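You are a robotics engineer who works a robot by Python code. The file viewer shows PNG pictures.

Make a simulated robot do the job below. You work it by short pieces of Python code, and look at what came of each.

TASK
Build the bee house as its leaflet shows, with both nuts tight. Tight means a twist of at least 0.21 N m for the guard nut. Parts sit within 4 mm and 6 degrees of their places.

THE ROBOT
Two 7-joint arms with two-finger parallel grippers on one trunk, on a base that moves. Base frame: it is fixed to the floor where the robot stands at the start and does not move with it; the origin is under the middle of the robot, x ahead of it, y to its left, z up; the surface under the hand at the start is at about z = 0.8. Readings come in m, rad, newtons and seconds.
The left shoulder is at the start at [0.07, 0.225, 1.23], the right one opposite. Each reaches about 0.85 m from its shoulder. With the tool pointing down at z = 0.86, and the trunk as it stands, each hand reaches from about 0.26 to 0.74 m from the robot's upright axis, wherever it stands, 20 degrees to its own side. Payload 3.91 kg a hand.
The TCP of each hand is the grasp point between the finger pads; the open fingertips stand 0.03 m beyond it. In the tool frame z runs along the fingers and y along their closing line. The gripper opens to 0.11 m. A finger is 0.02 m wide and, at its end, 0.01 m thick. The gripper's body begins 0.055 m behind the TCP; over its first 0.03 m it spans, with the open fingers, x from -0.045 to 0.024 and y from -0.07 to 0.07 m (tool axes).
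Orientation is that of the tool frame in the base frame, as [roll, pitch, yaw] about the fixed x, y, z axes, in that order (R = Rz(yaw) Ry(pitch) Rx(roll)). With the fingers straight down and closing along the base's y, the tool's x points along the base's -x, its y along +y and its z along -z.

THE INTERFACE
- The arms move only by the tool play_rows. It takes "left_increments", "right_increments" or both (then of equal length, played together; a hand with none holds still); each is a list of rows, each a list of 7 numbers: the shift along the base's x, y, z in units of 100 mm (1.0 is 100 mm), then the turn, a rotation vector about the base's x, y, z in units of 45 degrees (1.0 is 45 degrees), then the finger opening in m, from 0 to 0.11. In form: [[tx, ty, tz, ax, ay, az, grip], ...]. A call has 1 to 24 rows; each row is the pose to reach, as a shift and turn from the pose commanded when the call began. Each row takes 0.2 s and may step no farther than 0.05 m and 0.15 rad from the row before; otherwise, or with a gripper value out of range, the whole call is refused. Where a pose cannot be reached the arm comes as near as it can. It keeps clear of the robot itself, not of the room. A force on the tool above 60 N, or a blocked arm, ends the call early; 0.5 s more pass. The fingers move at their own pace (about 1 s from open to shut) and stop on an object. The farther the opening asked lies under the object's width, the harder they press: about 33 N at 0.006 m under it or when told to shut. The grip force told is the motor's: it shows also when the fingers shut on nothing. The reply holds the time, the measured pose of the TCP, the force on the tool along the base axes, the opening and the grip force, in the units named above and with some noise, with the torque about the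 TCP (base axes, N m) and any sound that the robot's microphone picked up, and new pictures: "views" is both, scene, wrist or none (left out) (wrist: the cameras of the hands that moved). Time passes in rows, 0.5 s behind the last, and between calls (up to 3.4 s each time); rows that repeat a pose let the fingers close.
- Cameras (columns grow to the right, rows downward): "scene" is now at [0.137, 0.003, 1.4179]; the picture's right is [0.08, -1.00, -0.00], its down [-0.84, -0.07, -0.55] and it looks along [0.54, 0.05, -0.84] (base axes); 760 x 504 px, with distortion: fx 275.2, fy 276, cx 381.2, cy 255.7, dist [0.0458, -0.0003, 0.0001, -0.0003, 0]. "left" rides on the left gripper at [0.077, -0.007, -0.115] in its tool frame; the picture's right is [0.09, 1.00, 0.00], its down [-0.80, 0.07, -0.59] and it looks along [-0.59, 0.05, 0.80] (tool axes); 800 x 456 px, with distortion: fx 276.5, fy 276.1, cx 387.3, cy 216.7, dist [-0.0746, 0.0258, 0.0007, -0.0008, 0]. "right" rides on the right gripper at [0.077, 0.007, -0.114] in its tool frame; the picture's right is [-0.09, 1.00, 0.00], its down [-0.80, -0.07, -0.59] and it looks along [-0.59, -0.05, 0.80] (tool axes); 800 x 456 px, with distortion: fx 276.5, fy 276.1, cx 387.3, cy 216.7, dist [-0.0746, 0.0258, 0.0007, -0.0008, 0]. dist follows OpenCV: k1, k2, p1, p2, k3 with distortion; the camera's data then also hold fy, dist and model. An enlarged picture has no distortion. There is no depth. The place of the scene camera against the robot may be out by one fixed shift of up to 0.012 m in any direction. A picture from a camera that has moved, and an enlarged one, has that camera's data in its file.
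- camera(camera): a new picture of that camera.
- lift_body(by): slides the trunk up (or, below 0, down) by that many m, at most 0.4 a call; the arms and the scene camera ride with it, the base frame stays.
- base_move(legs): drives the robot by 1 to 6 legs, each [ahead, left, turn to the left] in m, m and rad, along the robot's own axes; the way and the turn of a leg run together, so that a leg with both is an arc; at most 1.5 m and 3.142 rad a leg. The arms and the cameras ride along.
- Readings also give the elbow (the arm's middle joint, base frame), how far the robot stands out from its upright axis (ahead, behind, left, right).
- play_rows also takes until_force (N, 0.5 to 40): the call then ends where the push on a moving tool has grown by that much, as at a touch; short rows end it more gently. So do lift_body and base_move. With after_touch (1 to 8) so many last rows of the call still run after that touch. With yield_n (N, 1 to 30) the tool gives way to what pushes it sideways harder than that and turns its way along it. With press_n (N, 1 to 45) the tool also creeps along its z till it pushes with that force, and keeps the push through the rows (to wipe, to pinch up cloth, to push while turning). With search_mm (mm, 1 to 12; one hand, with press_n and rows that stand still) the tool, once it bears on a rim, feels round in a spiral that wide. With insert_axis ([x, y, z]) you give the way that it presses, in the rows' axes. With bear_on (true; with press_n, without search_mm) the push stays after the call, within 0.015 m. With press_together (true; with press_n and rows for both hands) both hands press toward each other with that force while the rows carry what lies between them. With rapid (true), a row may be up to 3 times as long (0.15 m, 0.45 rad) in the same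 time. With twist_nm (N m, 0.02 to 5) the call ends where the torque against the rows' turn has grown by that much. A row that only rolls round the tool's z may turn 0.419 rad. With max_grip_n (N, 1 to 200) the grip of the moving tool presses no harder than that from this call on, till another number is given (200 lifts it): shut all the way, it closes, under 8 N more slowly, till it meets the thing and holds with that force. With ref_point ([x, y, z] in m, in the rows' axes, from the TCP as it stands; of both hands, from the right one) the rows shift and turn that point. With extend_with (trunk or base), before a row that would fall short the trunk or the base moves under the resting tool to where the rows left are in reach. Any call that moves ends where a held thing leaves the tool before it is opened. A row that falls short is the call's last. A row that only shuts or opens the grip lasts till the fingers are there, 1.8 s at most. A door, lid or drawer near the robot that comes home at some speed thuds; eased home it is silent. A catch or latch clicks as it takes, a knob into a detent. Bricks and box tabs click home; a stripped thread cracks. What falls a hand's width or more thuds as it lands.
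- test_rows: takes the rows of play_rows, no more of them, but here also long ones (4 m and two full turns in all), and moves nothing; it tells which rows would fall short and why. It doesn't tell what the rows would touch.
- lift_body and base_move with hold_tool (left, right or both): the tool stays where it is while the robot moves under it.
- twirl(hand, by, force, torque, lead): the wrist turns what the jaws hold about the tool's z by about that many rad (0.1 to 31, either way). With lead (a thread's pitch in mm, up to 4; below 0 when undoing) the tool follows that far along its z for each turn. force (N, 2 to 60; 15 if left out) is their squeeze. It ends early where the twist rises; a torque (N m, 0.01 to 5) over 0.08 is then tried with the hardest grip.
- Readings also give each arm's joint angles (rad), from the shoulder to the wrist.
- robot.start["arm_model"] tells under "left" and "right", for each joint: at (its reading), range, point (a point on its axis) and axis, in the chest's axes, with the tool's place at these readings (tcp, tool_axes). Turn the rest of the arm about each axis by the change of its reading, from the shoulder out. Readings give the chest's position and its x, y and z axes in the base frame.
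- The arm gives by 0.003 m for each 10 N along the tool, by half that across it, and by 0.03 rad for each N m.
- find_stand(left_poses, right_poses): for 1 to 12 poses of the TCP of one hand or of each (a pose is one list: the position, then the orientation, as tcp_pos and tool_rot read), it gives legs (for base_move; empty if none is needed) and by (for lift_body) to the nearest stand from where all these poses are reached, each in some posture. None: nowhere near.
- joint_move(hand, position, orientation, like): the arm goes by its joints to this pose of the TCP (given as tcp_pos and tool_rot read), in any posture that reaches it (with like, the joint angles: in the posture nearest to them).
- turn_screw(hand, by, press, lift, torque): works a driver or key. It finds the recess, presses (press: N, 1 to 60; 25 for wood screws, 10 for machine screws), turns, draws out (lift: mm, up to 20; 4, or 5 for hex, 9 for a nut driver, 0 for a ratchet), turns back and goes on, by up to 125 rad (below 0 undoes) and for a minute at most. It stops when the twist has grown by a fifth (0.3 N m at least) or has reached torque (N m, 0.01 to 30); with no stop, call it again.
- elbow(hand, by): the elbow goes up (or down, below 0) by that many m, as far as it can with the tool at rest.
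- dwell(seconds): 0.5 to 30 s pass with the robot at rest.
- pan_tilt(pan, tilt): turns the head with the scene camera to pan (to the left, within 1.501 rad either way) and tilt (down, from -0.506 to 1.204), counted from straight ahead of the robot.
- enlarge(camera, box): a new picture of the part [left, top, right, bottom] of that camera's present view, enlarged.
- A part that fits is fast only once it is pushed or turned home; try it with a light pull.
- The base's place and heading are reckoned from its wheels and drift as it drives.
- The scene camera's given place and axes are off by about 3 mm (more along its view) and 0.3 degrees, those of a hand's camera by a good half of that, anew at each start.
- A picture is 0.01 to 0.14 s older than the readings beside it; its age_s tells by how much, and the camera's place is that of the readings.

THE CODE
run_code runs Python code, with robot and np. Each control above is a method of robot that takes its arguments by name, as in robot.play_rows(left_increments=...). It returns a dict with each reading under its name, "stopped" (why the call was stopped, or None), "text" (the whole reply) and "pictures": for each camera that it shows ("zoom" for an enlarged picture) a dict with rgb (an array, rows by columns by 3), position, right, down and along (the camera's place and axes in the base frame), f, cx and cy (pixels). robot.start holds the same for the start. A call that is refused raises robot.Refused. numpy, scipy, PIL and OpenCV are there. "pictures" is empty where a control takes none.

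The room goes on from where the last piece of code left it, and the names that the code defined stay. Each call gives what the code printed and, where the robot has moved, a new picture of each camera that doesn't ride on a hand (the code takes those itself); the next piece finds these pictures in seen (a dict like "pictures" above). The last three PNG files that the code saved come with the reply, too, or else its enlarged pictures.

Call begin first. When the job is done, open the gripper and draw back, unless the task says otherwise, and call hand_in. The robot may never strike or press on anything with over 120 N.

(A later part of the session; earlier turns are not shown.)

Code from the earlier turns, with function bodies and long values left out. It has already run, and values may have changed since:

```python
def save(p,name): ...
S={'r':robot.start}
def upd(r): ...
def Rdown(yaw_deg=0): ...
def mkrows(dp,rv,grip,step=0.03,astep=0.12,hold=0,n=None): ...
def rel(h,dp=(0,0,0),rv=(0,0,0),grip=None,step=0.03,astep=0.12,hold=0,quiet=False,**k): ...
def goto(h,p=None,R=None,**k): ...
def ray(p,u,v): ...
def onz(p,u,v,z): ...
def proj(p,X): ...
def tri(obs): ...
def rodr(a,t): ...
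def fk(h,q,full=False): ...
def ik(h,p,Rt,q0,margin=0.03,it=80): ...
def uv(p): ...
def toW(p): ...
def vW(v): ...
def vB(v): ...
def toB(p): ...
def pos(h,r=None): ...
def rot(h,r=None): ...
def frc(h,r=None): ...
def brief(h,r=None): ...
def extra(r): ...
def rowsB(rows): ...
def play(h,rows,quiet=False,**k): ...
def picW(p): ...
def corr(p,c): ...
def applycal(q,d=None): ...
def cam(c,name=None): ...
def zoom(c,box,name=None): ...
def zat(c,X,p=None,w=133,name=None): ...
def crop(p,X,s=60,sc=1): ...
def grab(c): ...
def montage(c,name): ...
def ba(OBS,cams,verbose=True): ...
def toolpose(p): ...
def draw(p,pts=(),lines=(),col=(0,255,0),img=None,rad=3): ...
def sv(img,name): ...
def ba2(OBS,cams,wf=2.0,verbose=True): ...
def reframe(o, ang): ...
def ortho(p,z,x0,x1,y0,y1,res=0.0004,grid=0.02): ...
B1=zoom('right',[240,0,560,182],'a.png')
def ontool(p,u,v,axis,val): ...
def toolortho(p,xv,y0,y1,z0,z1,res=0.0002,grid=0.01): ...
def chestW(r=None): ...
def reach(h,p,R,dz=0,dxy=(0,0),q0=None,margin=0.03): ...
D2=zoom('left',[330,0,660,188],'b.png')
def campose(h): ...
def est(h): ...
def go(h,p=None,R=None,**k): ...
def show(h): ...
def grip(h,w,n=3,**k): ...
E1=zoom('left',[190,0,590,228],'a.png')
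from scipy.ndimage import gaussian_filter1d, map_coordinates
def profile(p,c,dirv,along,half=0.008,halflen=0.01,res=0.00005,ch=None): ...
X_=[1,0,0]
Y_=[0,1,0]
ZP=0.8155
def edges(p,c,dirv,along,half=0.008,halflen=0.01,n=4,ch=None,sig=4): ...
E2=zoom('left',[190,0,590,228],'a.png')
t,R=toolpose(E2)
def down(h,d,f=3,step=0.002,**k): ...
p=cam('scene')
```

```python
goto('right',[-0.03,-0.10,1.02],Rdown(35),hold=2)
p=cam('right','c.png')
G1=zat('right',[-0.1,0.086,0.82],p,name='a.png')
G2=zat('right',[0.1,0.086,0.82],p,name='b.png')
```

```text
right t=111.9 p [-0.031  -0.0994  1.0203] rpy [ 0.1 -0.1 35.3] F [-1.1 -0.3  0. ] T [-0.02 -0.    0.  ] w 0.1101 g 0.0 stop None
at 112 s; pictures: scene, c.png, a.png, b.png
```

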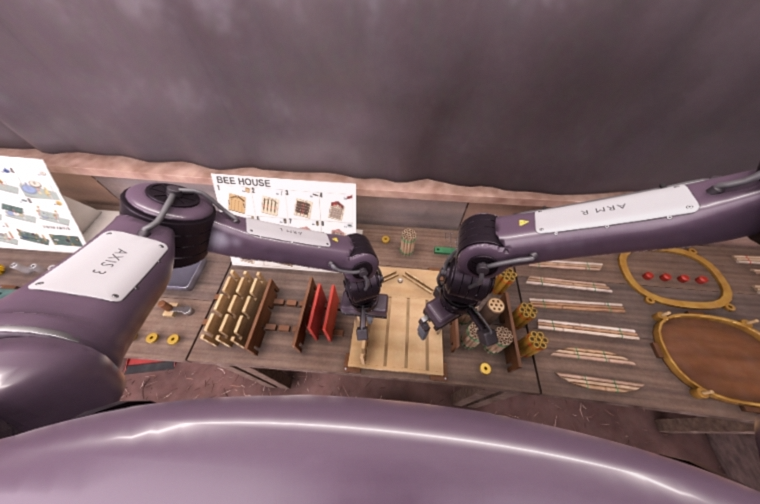

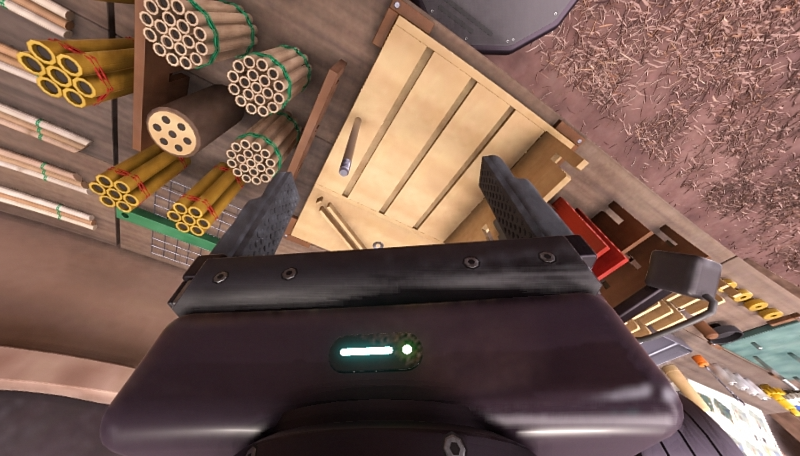

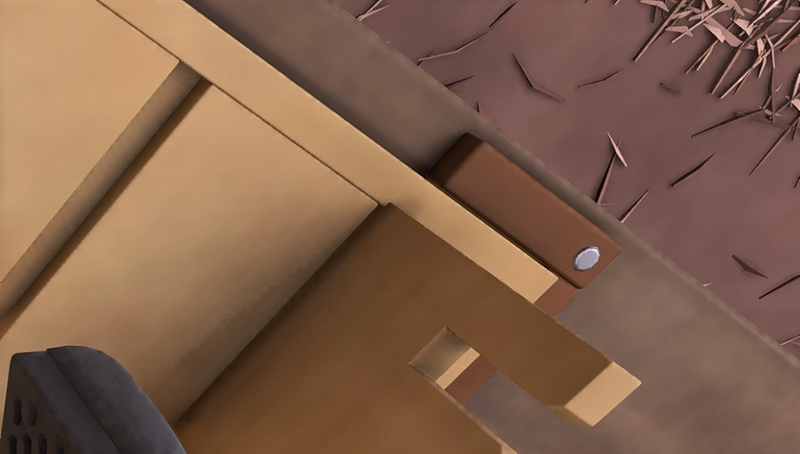

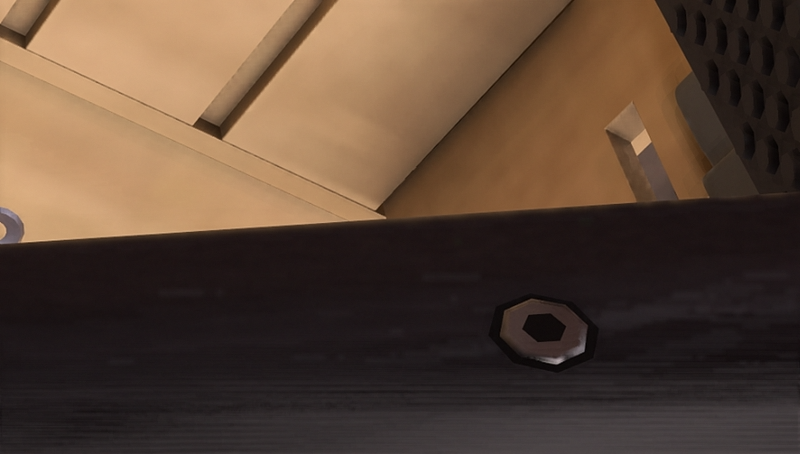

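```python
print(onz(G1,377,205,ZP),onz(G1,389,203,ZP),onz(G1,209,84,ZP),onz(G1,178,62,ZP))
a=ortho(G1,ZP,-0.118,-0.06,0.02,0.11,res=0.0001,grid=0.005)
sv(a,'a.png')
print(edges(G1,[-0.08,0.082,ZP],Y_,X_,half=0.005),edges(G1,[-0.08,0.029,ZP],Y_,X_,half=0.008))
print(edges(G2,[0.07,0.082,ZP],Y_,X_,half=0.005),edges(G2,[0.08,0.029,ZP],Y_,X_,half=0.008))
```

```text
[-0.1025  0.0819  0.8155] [-0.1041  0.0838  0.8155] [-0.1024  0.0331  0.8155] [-0.1023  0.0246  0.8155]
[(81.85, -41), (83.5, 6), (84.4, 7), (85.25, 8)] [(24.55, -59), (29.8, -18), (30.55, -40), (33.45, 101)]
[(80.65, -5), (81.7, -81), (82.35, 14), (83.0, 7)] [(24.5, -42), (29.45, -21), (30.5, -62), (33.5, 114)]
at 112 s; pictures: a.png
```

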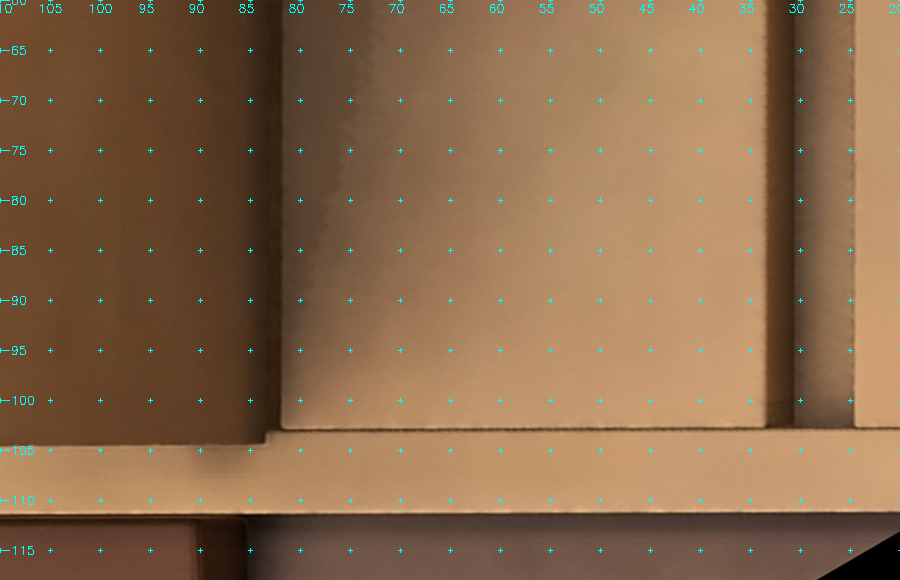

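```python
rel('left',[0.002,-0.0008,0.0012],hold=2); show('left')
down('left',0.010,f=5,step=0.001)
p=cam('right')
G1=zat('right',[-0.1,0.086,0.82],p,name='a.png')
G2=zat('right',[0.1,0.086,0.82],p,name='b.png')
```

```text
left t=112.6 p [0.0003 0.0869 0.9051] rpy [-0.2 -0.2 -0.1] F [-0.1 -0.8 -0.2] T [ 0.    0.02 -0.01] w 0.0069 g 32.6 stop None
   cam-pose [-0.0001  0.0871  0.9047] [ 0.12 -0.3  -0.16]
left t=115.0 p [0.0014 0.086  0.899 ] rpy [-0.1 -0.1  0.1] F [-0.4  0.1 -0.2] T [ 0.04 -0.01 -0.01] w 0.0069 g 33.2 stop stopped in row 10 (left hand): the force on the tool changed by as much as was asked; the commanded pose now lies on the row's line, as far along as the tool got
  >> stopped in row 10 (left hand): the force on the tool changed by as much as was asked; the commanded pose now lies on the row's line, as far along as the tool got
   cam-pose [0.0005 0.0862 0.8981] [ 0.12 -0.07  0.11]
at 115 s; pictures: scene, a.png, b.png
```

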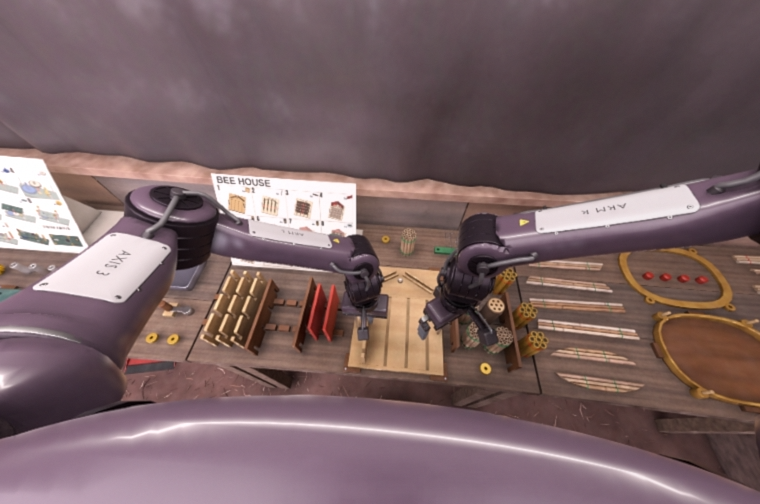

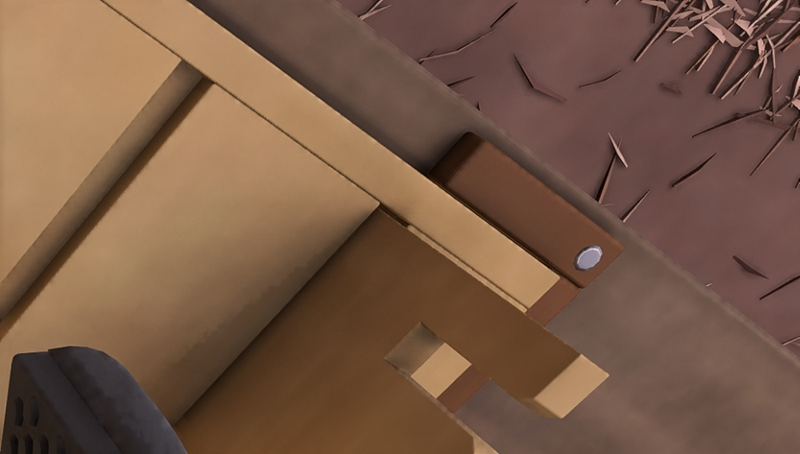

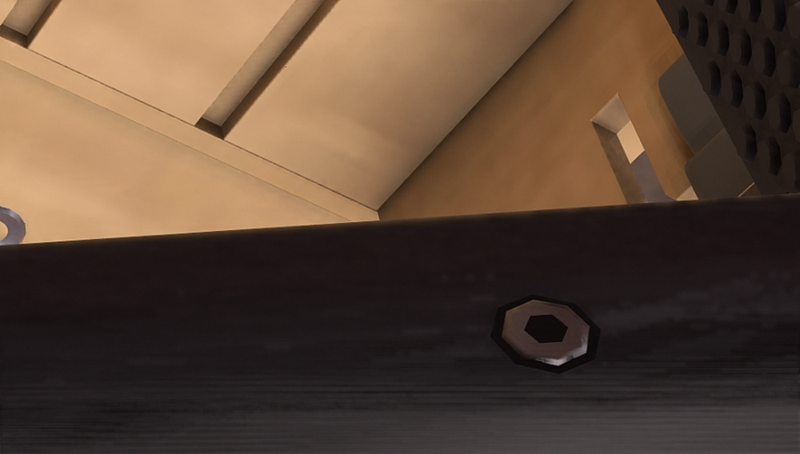

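```python
rel('left',[0,0,-0.002],step=0.001,hold=3); show('left')
rel('left',[0,0,0.0015],hold=1)
grip('left',0.018)
rel('left',[0,0,0.03],step=0.01)
go('left',[0.0,0.086,1.02])
go('left',[0.014,0.433,1.02],Rdown(0),grip=0.026)
go('left',[0.014,0.433,0.93],Rdown(0),hold=2); show('left')
H1=zoom('left',[230,0,560,228],'a.png')
p=cam('right'); zat('right',[0,0.086,0.84],p,w=260,name='b.png');
```

```text
left t=116.1 p [0.0013 0.0863 0.8988] rpy [-0.2 -0.2 -0. ] F [-1.3  0.5  4. ] T [ 0.02 -0.08  0.01] w 0.0069 g 32.6 stop None
   cam-pose [0.0006 0.0877 0.8988] [ 0.07 -0.2  -0.03]
left t=116.6 p [0.0013 0.0864 0.8988] rpy [-0.3 -0.1  0.1] F [-1.3 -0.9  2. ] T [-0.02 -0.09 -0.01] w 0.0069 g 33.3 stop None
left t=117.8 p [0.0024 0.0876 0.8988] rpy [-0.3 -0.1  0.1] F [ 0.8  0.2 -0.6] T [-0.02  0.03  0.01] w 0.0182 g 0.1 stop None
left t=118.8 p [0.0018 0.0878 0.9275] rpy [-0.3 -0.1  0.1] F [ 0.5 -0.1 -0.2] T [-0.03 -0.03  0.01] w 0.0182 g 0.1 stop None
left t=120.5 p [-0.0004  0.0858  1.0196] rpy [-0.3 -0.1  0.1] F [-1.1  0.2  0.8] T [ 0.    0.   -0.01] w 0.0182 g 0.0 stop None
left t=123.9 p [0.0149 0.4329 1.0199] rpy [-0.3 -0.1  0.1] F [-1.   0.5  0.3] T [-0.01 -0.01  0.01] w 0.0261 g 0.2 stop None
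left t=125.3 p [0.0128 0.4329 0.9308] rpy [-0.4  0.2  0.5] F [-0.3  0.  -0.3] T [ 0.   -0.01  0.02] w 0.0261 g 0.0 stop None
   cam-pose [0.0123 0.4322 0.9312] [-0.04  0.15  0.34]
at 125 s; pictures: scene, a.png, b.png
```

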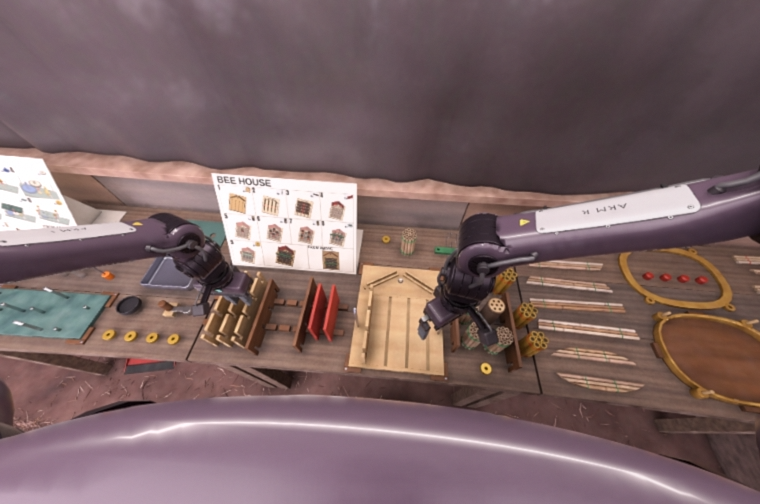

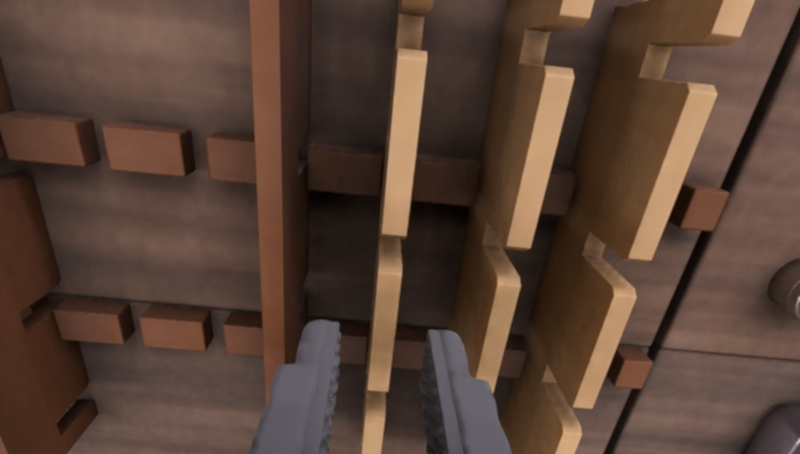

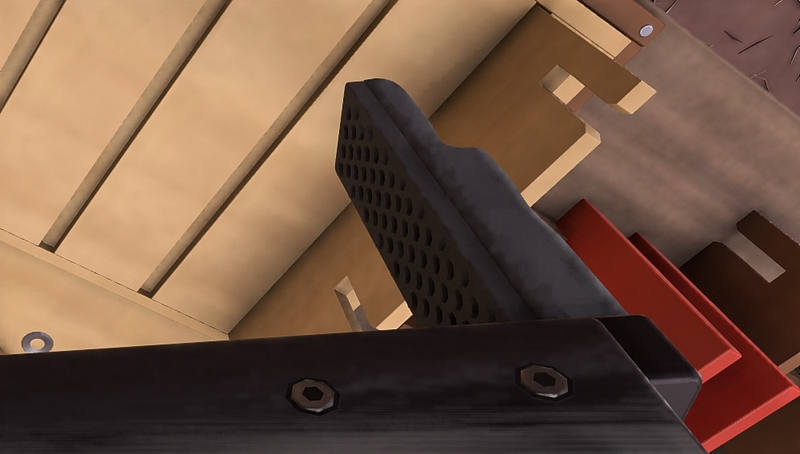

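```python
def meas_light(p,y0):
    zt=0.879
    ex=edges(p,[-0.066,y0,zt],X_,Y_,half=0.006,halflen=0.002,n=2)
    e1=edges(p,[-0.055,y0,zt],Y_,X_,halflen=0.006,n=3); e2=edges(p,[0.015,y0,zt],Y_,X_,halflen=0.006,n=3)
    print(ex,e1,e2)
    xs=max(ex,key=lambda e:e[1])[0]/1000
    yc=np.mean([(max(e,key=lambda a:a[1])[0]+min([a for a in e if a[0]>max(e,key=lambda a:a[1])[0]],key=lambda a:a[1])[0])/2 for e in (e1,e2)])/1000
    return xs,yc
def pick_light(y0):
    p=zoom('left',[230,0,560,228]); t,R=toolpose(p)
    xs,yc=meas_light(p,y0); tgt=np.array([xs+0.0815,yc,0.8905]); print('target',tgt,'from',t)
    assert abs(tgt[0]-0.015)<0.006 and abs(yc-y0)<0.003
    rel('left',tgt-t,(Rdown(0)*R.inv()).as_rotvec(),step=0.015,hold=1); show('left')
    grip('left',0.0)
    rel('left',[0,0,0.03],step=0.008)
    go('left',[0.014,y0,1.06])
pick_light(0.433)
zoom('left',[190,0,590,228],'a.png');
```

```text
[(-65.8, 99), (-64.25, 20)] [(429.25, 135), (436.2, 1), (437.25, -145)] [(428.15, 31), (429.1, 74), (437.2, -90)]
target [0.0157 0.4332 0.8905] from [0.0123 0.4322 0.9312]
left t=126.5 p [0.0171 0.4326 0.8906] rpy [-0.   0.2  0. ] F [ 0.  -0.5  0.3] T [ 0.01 -0.03  0.  ] w 0.0261 g 0.1 stop None
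   cam-pose [0.0161 0.4337 0.8905] [ 0.34  0.28 -0.02]
left t=127.6 p [0.0171 0.433  0.8899] rpy [-0.   0.2  0. ] F [0.6 0.1 0.2] T [ 0.03 -0.03 -0.01] w 0.0069 g 32.5 stop None
left t=129.0 p [0.0181 0.4336 0.9202] rpy [-0.   0.3 -0.1] F [ 0.6 -0.9 -1.6] T [-0.03 -0.01 -0.02] w 0.0069 g 32.7 stop None
left t=130.5 p [0.0117 0.4332 1.0606] rpy [-0.1  0.2  0.1] F [ 1.1  0.2 -0.2] T [ 0.03 -0.    0.02] w 0.0069 g 33.0 stop None
at 130 s; pictures: scene, a.png
```

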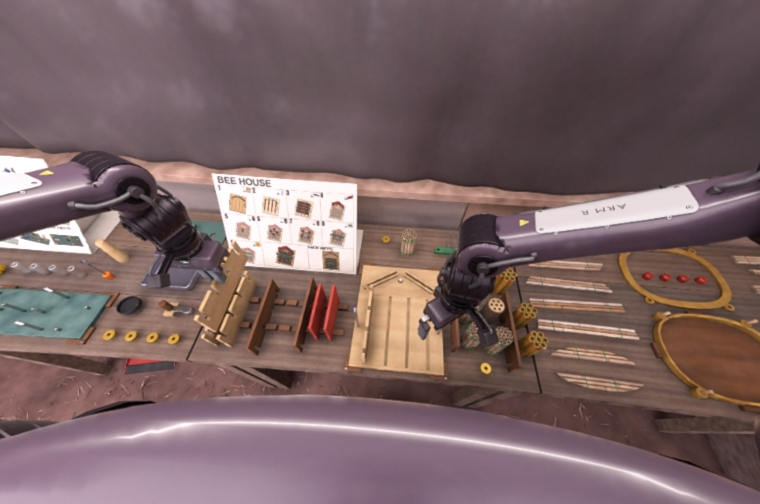

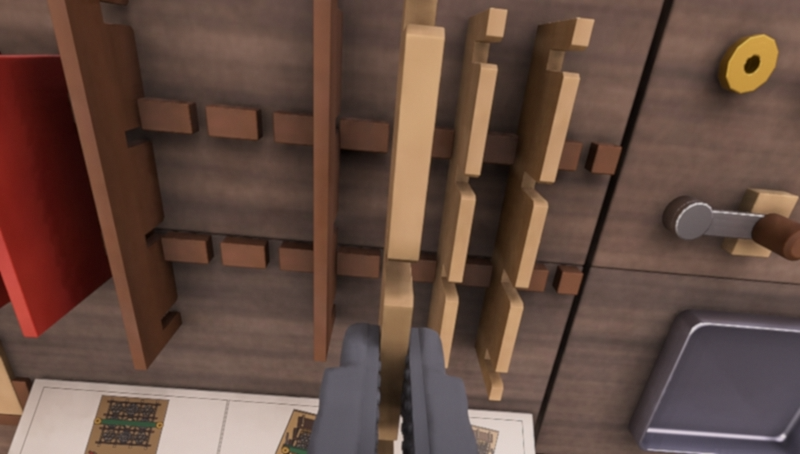

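```python
def carry_light(yg):
    goto('right',[-0.02,yg-0.186,1.02],Rdown(35),quiet=True)
    go('left',[0.0,yg,1.06],Rdown(0),hold=1)
    go('left',[0.0,yg,0.93],Rdown(0),step=0.02,hold=2)
    p=zoom('left',[190,0,590,228]); t,R=toolpose(p)
    e=edges(p,[t[0]-0.082,t[1],t[2]-0.0112],X_,Y_,half=0.005,halflen=0.002,n=2); print(e)
    xs=max(e,key=lambda a:a[1])[0]/1000-t[0]; print('tooth offset',xs)
    go('left',[-0.0815-xs,yg,0.908],Rdown(0),step=0.012,hold=2); show('left')
def look_light(yg):
    p=cam('right')
    G1=zat('right',[-0.1,yg,0.82],p); G2=zat('right',[0.095,yg,0.82],p)
    a=ortho(G1,ZP,-0.115,-0.085,yg-0.02,yg+0.02,res=0.0001,grid=0.005)
    b=ortho(G2,ZP,0.085,0.115,yg-0.02,yg+0.02,res=0.0001,grid=0.005)
    sv(np.hstack([a,b[:a.shape[0]]]) if b.shape[0]>=a.shape[0] else np.hstack([a[:b.shape[0]],b]),'a.png')
    sv(np.hstack([G1['rgb'][:,150:650],G2['rgb'][:,150:650]]),'b.png')
carry_light(0.0287)
down('left',0.013,f=4,step=0.001)
look_light(0.0287)
```

```text
left t=136.3 p [0.0015 0.0283 1.0605] rpy [-0.4  0.1  0. ] F [-0.5  0.4 -0.3] T [-0.01 -0.    0.02] w 0.0069 g 33.0 stop None
left t=138.2 p [0.0008 0.0278 0.929 ] rpy [-0.3 -0.2 -0.1] F [-0.5  0.4 -1.2] T [-0.02  0.01  0.03] w 0.0069 g 32.7 stop None
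[(-81.3, 68), (-79.35, -15)]
tooth offset -0.08164813959787627
left t=139.2 p [0.0002 0.0295 0.9084] rpy [-0.2 -0.1  0.1] F [ 0.3 -0.4 -0.2] T [-0.04 -0.    0.  ] w 0.0069 g 33.4 stop None
   cam-pose [-0.0024  0.0282  0.9089] [ 0.02 -0.08 -0.05]
left t=140.6 p [0.0001 0.0284 0.9067] rpy [-0.2 -0.1 -0. ] F [ 0.6  0.6 -0.3] T [-0.01 -0.    0.  ] w 0.0069 g 32.6 stop stopped in row 5 (left hand): the force on the tool changed by as much as was asked; the commanded pose now lies on the row's line, as far along as the tool got
  >> stopped in row 5 (left hand): the force on the tool changed by as much as was asked; the commanded pose now lies on the row's line, as far along as the tool got
   cam-pose [-0.0006  0.0291  0.9072] [ 0.1  -0.03 -0.11]
at 141 s; pictures: scene, a.png, b.png
```

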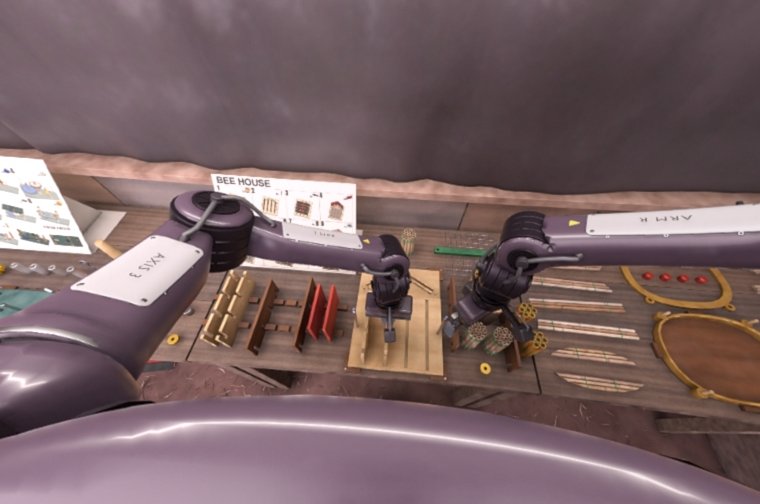

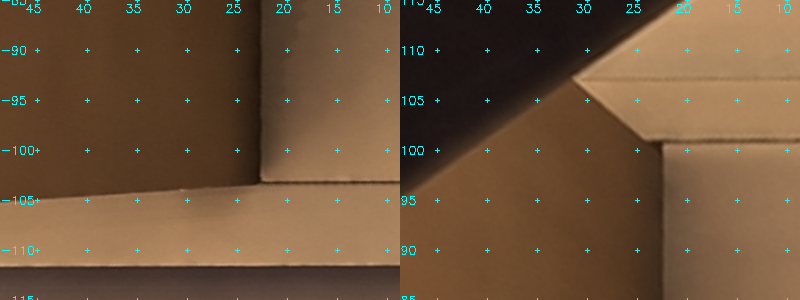

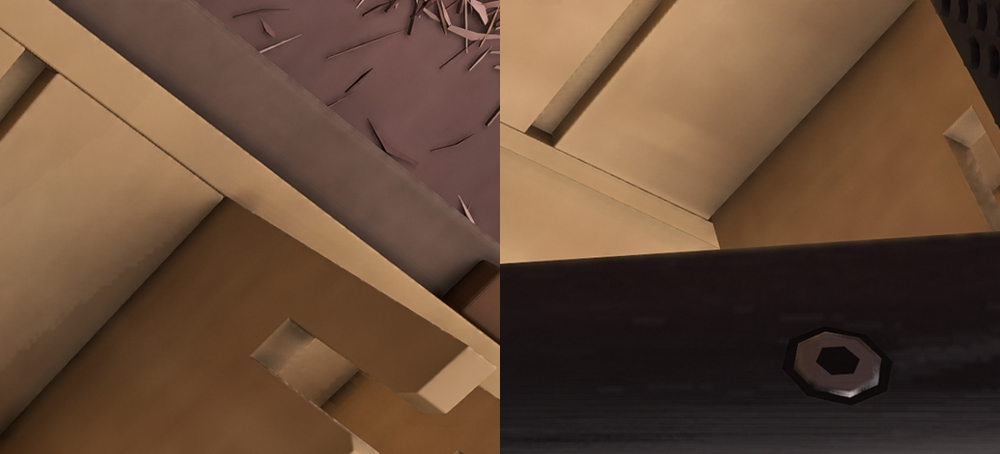

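```python
rel('left',[0.0006,0.0005,0.0005],hold=2); show('left')
down('left',0.012,f=5,step=0.001)
look_light(0.0287)
```

```text
left t=141.3 p [0.     0.0283 0.9068] rpy [-0.2 -0.1  0.1] F [ 0.7 -0.4 -1.2] T [-0.   -0.02 -0.01] w 0.0069 g 33.3 stop None
   cam-pose [-0.0007  0.0291  0.9073] [ 0.1  -0.05 -0.09]
left t=143.7 p [-0.0002  0.0287  0.9015] rpy [-0.2  0.1  0.1] F [ 0.1 -0.2 -0.1] T [0.02 0.   0.  ] w 0.0069 g 32.9 stop stopped in row 9 (left hand): the force on the tool changed by as much as was asked; the commanded pose now lies on the row's line, as far along as the tool got
  >> stopped in row 9 (left hand): the force on the tool changed by as much as was asked; the commanded pose now lies on the row's line, as far along as the tool got
   cam-pose [0.0001 0.0297 0.9019] [ 0.16 -0.04 -0.08]
at 144 s; pictures: scene, a.png, b.png
```

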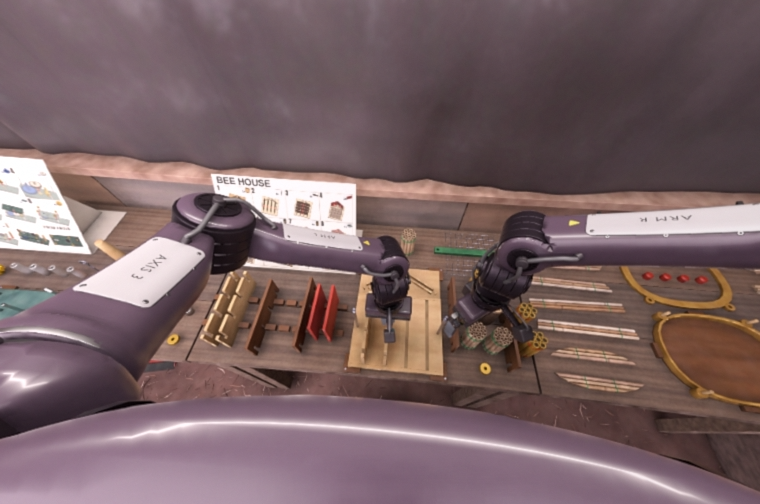

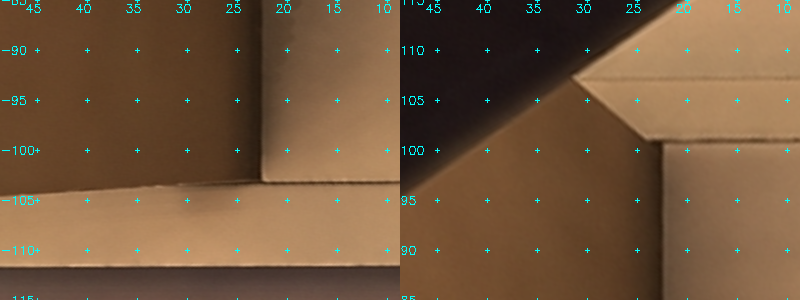

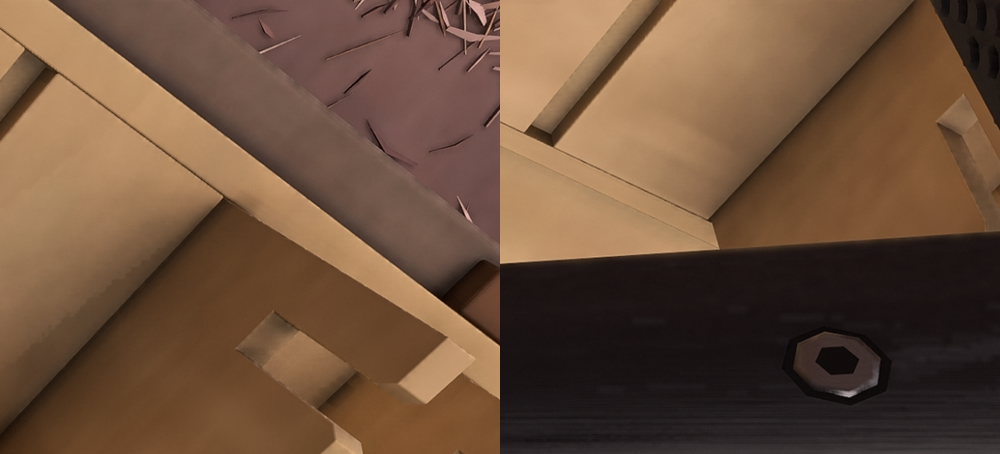

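```python
def seat_release(h='left',w=0.018,zup=1.02):
    rel(h,[0,0,-0.0025],step=0.001,hold=3); show(h)
    rel(h,[0,0,0.002],hold=1,quiet=True)
    grip(h,w)
    rel(h,[0,0,0.03],step=0.01,quiet=True)
    t=pos(h); go(h,[t[0],t[1],zup],quiet=True)
def to_rack(y0,x0=0.014):
    go('left',[x0,y0,1.02],Rdown(0),grip=0.026,quiet=True)
    go('left',[x0,y0,0.93],Rdown(0),hold=2); show('left')
seat_release()
to_rack(0.4735)
pick_light(0.4735)
carry_light(-0.0287)
down('left',0.013,f=4,step=0.001)
look_light(-0.0287)
```

```text
left t=144.9 p [-0.0002  0.0285  0.9014] rpy [-0.1  0.1  0.1] F [-0.9  0.5  6.7] T [ 0.06  0.06 -0.01] w 0.0069 g 32.6 stop None
   cam-pose [0.0001 0.0295 0.9018] [ 0.24 -0.02 -0.08]
left t=146.6 p [0.0016 0.0279 0.9009] rpy [-0.1  0.1  0.1] F [-0.3 -0.6  0. ] T [ 0.02 -0.05 -0.01] w 0.018 g 0.1 stop None
left t=153.8 p [0.0147 0.4745 0.9305] rpy [-0.2  0.1  0.1] F [-1.4  0.2  0.9] T [-0.05 -0.02 -0.01] w 0.0259 g 0.0 stop None
   cam-pose [0.0139 0.4749 0.9318] [0.06 0.1  0.06]
[(-65.9, 92), (-64.35, 20)] [(467.4, -2), (468.85, 124), (476.9, -133)] [(467.8, -7), (468.8, 88), (477.0, -89)]
target [0.0156 0.4729 0.8905] from [0.0139 0.4749 0.9318]
left t=155.0 p [0.0153 0.4716 0.8894] rpy [-0.3  0.3  0.1] F [-0.1  0.1 -0.2] T [-0.02  0.01  0.01] w 0.0259 g 0.0 stop None
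   cam-pose [0.0146 0.4726 0.889 ] [0.06 0.25 0.01]
left t=156.2 p [0.0165 0.4735 0.8896] rpy [-0.7  0.1  0.1] F [0.5 1.3 1.2] T [ 0.05 -0.03  0.  ] w 0.0071 g 33.4 stop None
left t=157.4 p [0.016  0.4731 0.9184] rpy [-0.7  0.1  0.1] F [-0.2 -0.   0.3] T [-0.01 -0.   -0.01] w 0.0071 g 32.9 stop None
left t=158.9 p [0.0154 0.4733 1.0605] rpy [-0.3  0.   0.1] F [ 0.3  0.8 -0.7] T [-0.    0.02 -0.02] w 0.0071 g 33.3 stop None
left t=164.5 p [ 0.0001 -0.0309  1.0613] rpy [-0.5 -0.1  0.1] F [-0.4  0.6 -0.9] T [-0.04 -0.01  0.01] w 0.0071 g 32.6 stop None
left t=166.3 p [-0.0007 -0.0278  0.9289] rpy [ 0.1  0.1 -0. ] F [-0.3 -0.9 -1.1] T [ 0.   -0.02  0.02] w 0.0071 g 33.2 stop None
[(-82.66, 59), (-81.11, 19)]
tooth offset -0.08124927045354911
left t=167.2 p [ 0.0008 -0.0285  0.9087] rpy [-0.4  0.2  0.1] F [ 0.7 -0.1 -0.4] T [-0.   -0.02  0.01] w 0.0071 g 33.0 stop None
   cam-pose [-0.0002 -0.0277  0.908 ] [ 0.06  0.08 -0.13]
left t=169.0 p [ 0.0004 -0.031   0.9024] rpy [-0.4  0.2  0.1] F [-0.3  0.4 -1. ] T [ 0.   -0.02  0.03] w 0.0071 g 32.7 stop stopped in row 7 (left hand): the force on the tool changed by as much as was asked; the commanded pose now lies on the row's line, as far along as the tool got
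  >> stopped in row 7 (left hand): the force on the tool changed by as much as was asked; the commanded pose now lies on the row's line, as far along as the tool got
   cam-pose [-0.0009 -0.0297  0.9033] [-0.14  0.09  0.02]
at 169 s; pictures: scene, a.png, b.png
```

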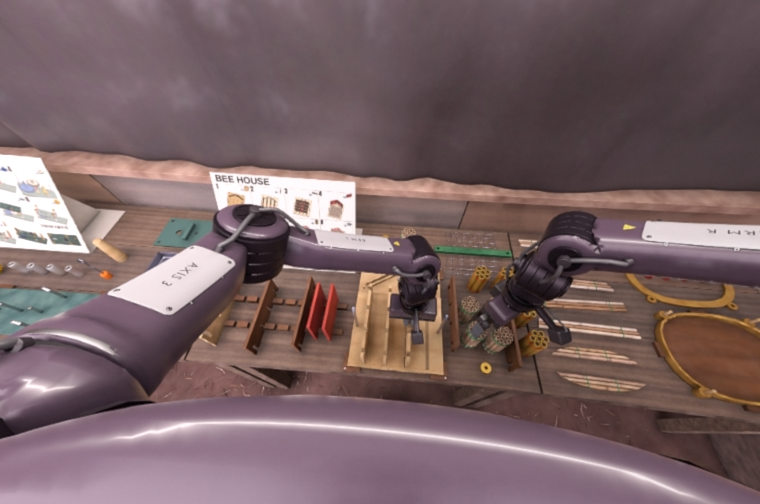

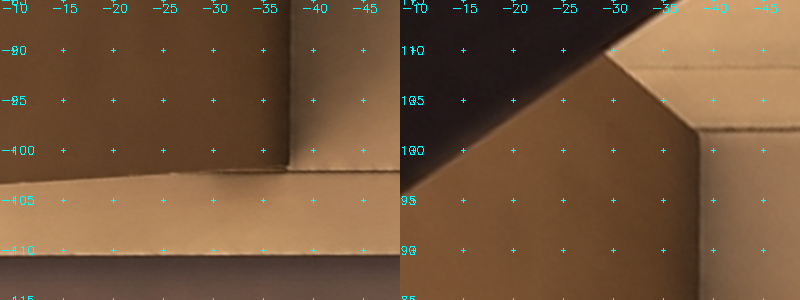

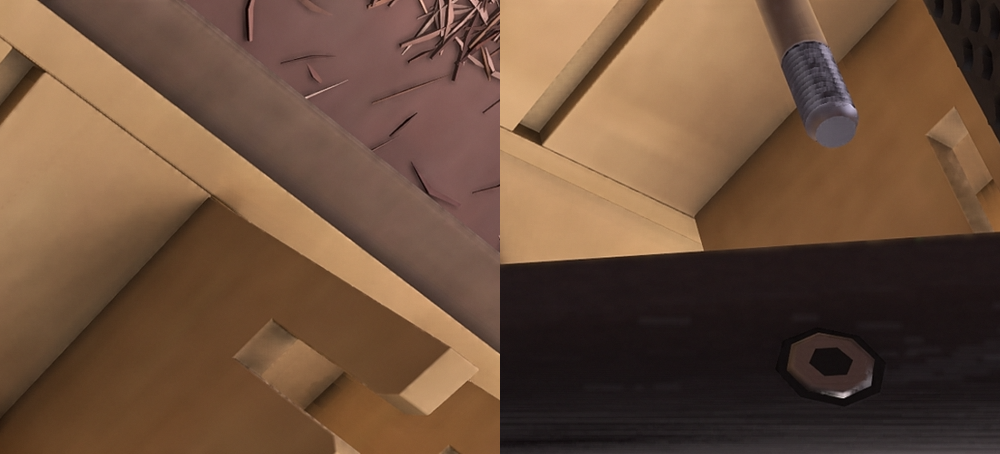

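```python
rel('left',[0.0,0.001,0.0008],[0,0,np.radians(0.1)],hold=2); show('left')
down('left',0.012,f=5,step=0.001)
look_light(-0.0287); print(S['r']['robot x, y, heading'],chestW()[0])
```

```text
left t=169.7 p [ 0.0016 -0.0281  0.9045] rpy [-0.4  0.2  0.1] F [ 0.8 -0.5 -1.5] T [ 0.02 -0.04  0.  ] w 0.0071 g 33.1 stop None
   cam-pose [-0.0004 -0.0273  0.9053] [ 0.    0.03 -0.1 ]
left t=172.2 p [ 0.0001 -0.0289  0.8969] rpy [-0.2  0.1 -0. ] F [-0.3 -0.2 -0.9] T [0.03 0.03 0.03] w 0.0071 g 33.0 stop stopped in row 10 (left hand): the force on the tool changed by as much as was asked; the commanded pose now lies on the row's line, as far along as the tool got
  >> stopped in row 10 (left hand): the force on the tool changed by as much as was asked; the commanded pose now lies on the row's line, as far along as the tool got
   cam-pose [ 0.0003 -0.0282  0.8972] [-0.02  0.13 -0.  ]
[0.1497, 0.1038, -0.241] [-0.39    0.0161  1.4237]
at 172 s; pictures: scene, a.png, b.png
```

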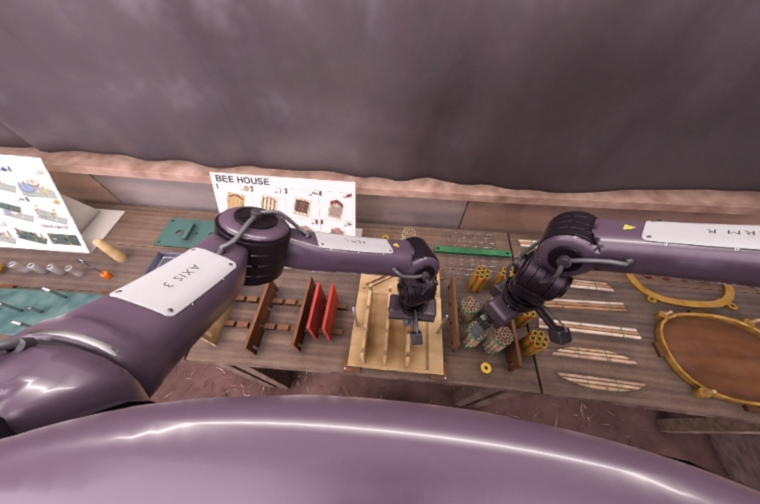

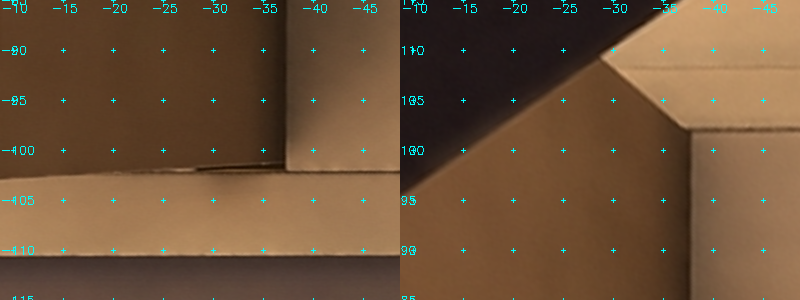

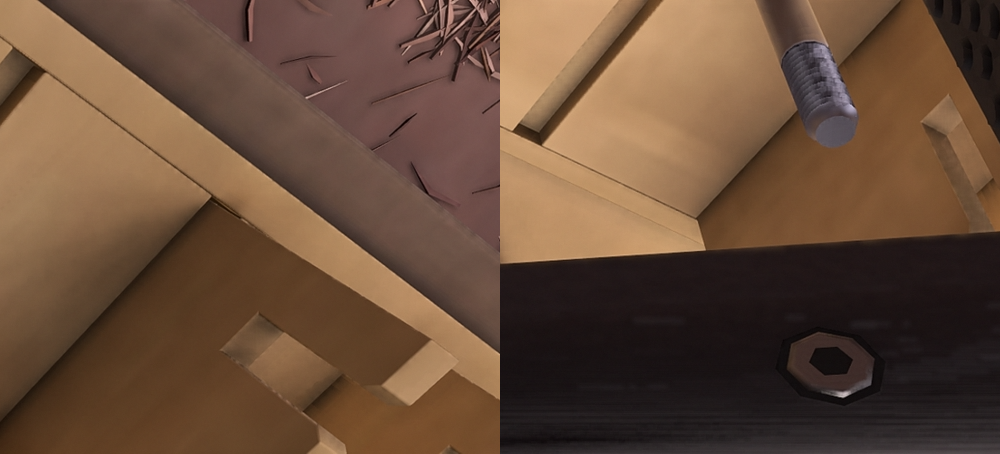

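```python
seat_release()
to_rack(0.513)
def pick_light(y0,zg=0.892):
    p=zoom('left',[230,0,560,228]); t,R=toolpose(p)
    xs,yc=meas_light(p,y0); tgt=np.array([xs+0.0815,yc,zg]); print('target',tgt,'from',t)
    assert abs(tgt[0]-0.015)<0.006 and abs(yc-y0)<0.003
    rel('left',tgt-t,(Rdown(0)*R.inv()).as_rotvec(),step=0.015,hold=1); show('left')
    grip('left',0.0)
    rel('left',[0,0,0.03],step=0.008)
    go('left',[0.014,y0,1.06])
pick_light(0.513)
goto('right',[-0.02,-0.272,1.02],Rdown(35),quiet=True)
go('left',[0.0,-0.085,1.06],Rdown(0),hold=1)
go('left',[0.0,-0.0855,0.93],Rdown(0),step=0.02,hold=2)
p=zoom('left',[190,0,590,228]); t,R=toolpose(p)
e=edges(p,[t[0]-0.082,t[1],t[2]-0.0097],X_,Y_,half=0.005,halflen=0.002,n=2); xs=max(e,key=lambda a:a[1])[0]/1000-t[0]; print('tooth offset',xs)
go('left',[-0.0815-xs,-0.0855,0.911],Rdown(0),step=0.012,hold=2); show('left')
down('left',0.014,f=4,step=0.001)
look_light(-0.086)
```

```text
left t=173.5 p [-0.     -0.029   0.8969] rpy [-0.2  0.1 -0. ] F [-0.6  1.   5.2] T [0.08 0.04 0.  ] w 0.0071 g 32.9 stop None
   cam-pose [ 0.0003 -0.0284  0.8971] [ 0.03  0.14 -0.  ]
left t=175.2 p [ 0.0014 -0.0287  0.8975] rpy [-0.3  0.1  0.1] F [-0.3  0.1 -0.5] T [-0.01  0.01 -0.03] w 0.0184 g 0.0 stop None
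left t=183.7 p [0.0126 0.5132 0.932 ] rpy [-0.1 -0.2  0. ] F [-0.  -0.7 -0.2] T [-0.02  0.01 -0.03] w 0.0261 g 0.0 stop None
   cam-pose [0.0125 0.5121 0.9309] [ 0.21 -0.19 -0.12]
[(-66.1, 98), (-64.5, 16)] [(508.05, 37), (508.9, 97), (516.8, -124)] [(507.8, 60), (508.7, 42), (516.7, -76)]
target [0.0154 0.5125 0.892 ] from [0.0125 0.5121 0.9309]
left t=184.7 p [0.0178 0.512  0.8929] rpy [-0.7 -0.2  0.1] F [1.4 0.5 0.3] T [ 0.03 -0.    0.02] w 0.0261 g 0.1 stop None
   cam-pose [0.0155 0.5132 0.8921] [-0.42 -0.14  0.07]
left t=186.1 p [0.0177 0.5141 0.8918] rpy [-0.7 -0.2  0.2] F [-0.2  0.1 -0.2] T [ 0.02  0.01 -0.02] w 0.0069 g 33.3 stop None
left t=187.3 p [0.0184 0.5141 0.9206] rpy [-0.7 -0.2  0.2] F [ 0.5  0.3 -0.7] T [ 0.   -0.01 -0.06] w 0.0069 g 33.0 stop None
left t=188.7 p [0.0142 0.5128 1.0619] rpy [-0.7 -0.2  0.2] F [-0.1 -0.8 -0.8] T [-0.02  0.03 -0.03] w 0.0069 g 33.1 stop None
left t=195.0 p [ 0.     -0.0878  1.0605] rpy [-0.1 -0.2  0.1] F [-0.3  1.3 -1.1] T [-0.01  0.03 -0.03] w 0.0069 g 33.4 stop None
left t=197.1 p [ 0.0003 -0.0853  0.9299] rpy [ 0.  -0.1  0.1] F [ 0.1 -0.2 -0.6] T [0.01 0.01 0.  ] w 0.0069 g 32.9 stop None
tooth offset -0.08189637572640651
left t=197.9 p [ 0.0037 -0.087   0.9113] rpy [-0.5 -0.1  0.1] F [-0.5  0.8 -1. ] T [-0.    0.02  0.  ] w 0.0069 g 33.0 stop None
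   cam-pose [ 0.0006 -0.0854  0.9109] [-0.23  0.    0.04]
left t=201.3 p [ 0.0008 -0.0865  0.9003] rpy [-0.3  0.   0.1] F [-0.4 -0.5  0.7] T [ 0.02 -0.11  0.02] w 0.0069 g 33.1 stop stopped in row 14 (left hand): the force on the tool changed by as much as was asked; the commanded pose now lies on the row's line, as far along as the tool got
  >> stopped in row 14 (left hand): the force on the tool changed by as much as was asked; the commanded pose now lies on the row's line, as far along as the tool got
   cam-pose [ 0.0014 -0.0866  0.8994] [ 0.   -0.03  0.11]
at 201 s; pictures: scene, a.png, b.png
```

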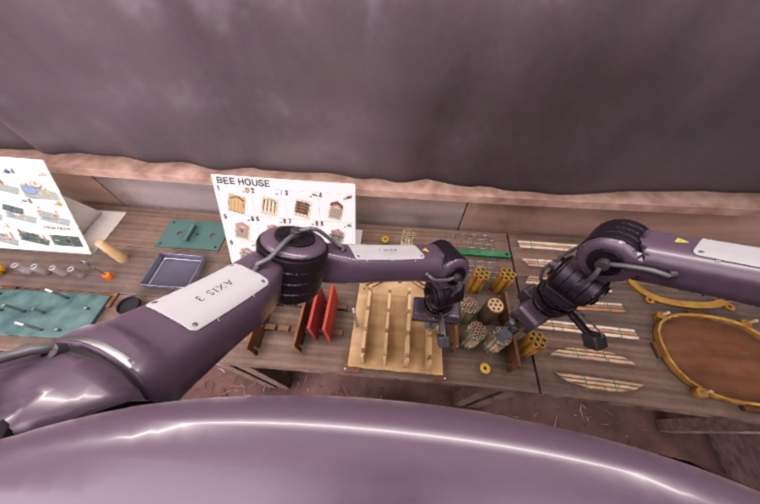

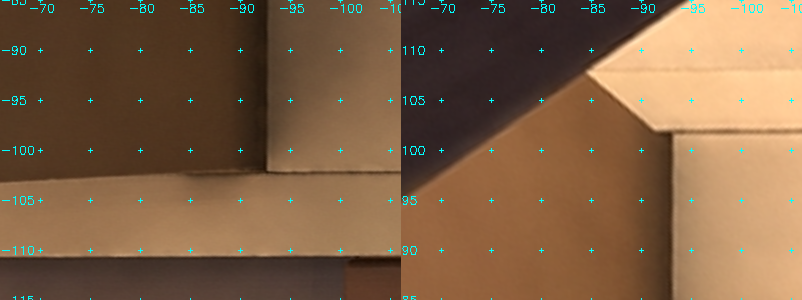

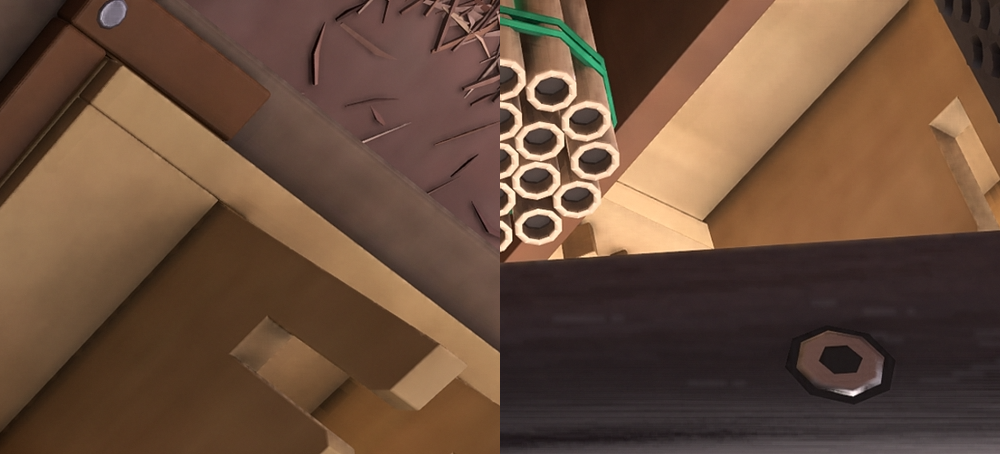

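```python
seat_release(zup=1.03)
go('left',[0.0,0.25,1.05],Rdown(0),quiet=True)
goto('right',[0.0,-0.06,1.03],Rdown(90),hold=3)
J1=zoom('right',[200,0,600,228],'a.png')
goto('right',[0.0,0.03,1.03],Rdown(90),hold=3)
J2=zoom('right',[200,0,600,228],'b.png')
sv(ortho(J2,0.888,-0.12,0.12,-0.12,0.12,res=0.0003,grid=0.01),'c.png')
```

```text
left t=202.6 p [ 0.0008 -0.0862  0.9001] rpy [-0.5 -0.1  0.1] F [-0.9 -0.   5. ] T [-0.01 -0.12  0.03] w 0.0069 g 32.7 stop None
   cam-pose [ 0.     -0.0857  0.9006] [-0.17 -0.15  0.04]
left t=204.3 p [ 0.0007 -0.0861  0.9003] rpy [-0.5  0.2  0.2] F [-1.   0.2  0.2] T [-0.    0.01 -0.02] w 0.0179 g 0.1 stop None
right t=212.2 p [ 0.0011 -0.058   1.03  ] rpy [ 0.2 -0.1 90.3] F [-0.1 -0.2 -0.2] T [0.01 0.   0.03] w 0.1101 g 0.0 stop None
right t=213.4 p [-0.0026  0.0278  1.0298] rpy [-0.1 -0.1 89.7] F [-0.6 -0.7  0.2] T [ 0.03 -0.03 -0.01] w 0.1101 g 0.1 stop None
at 213 s; pictures: scene, a.png, b.png, c.png
```

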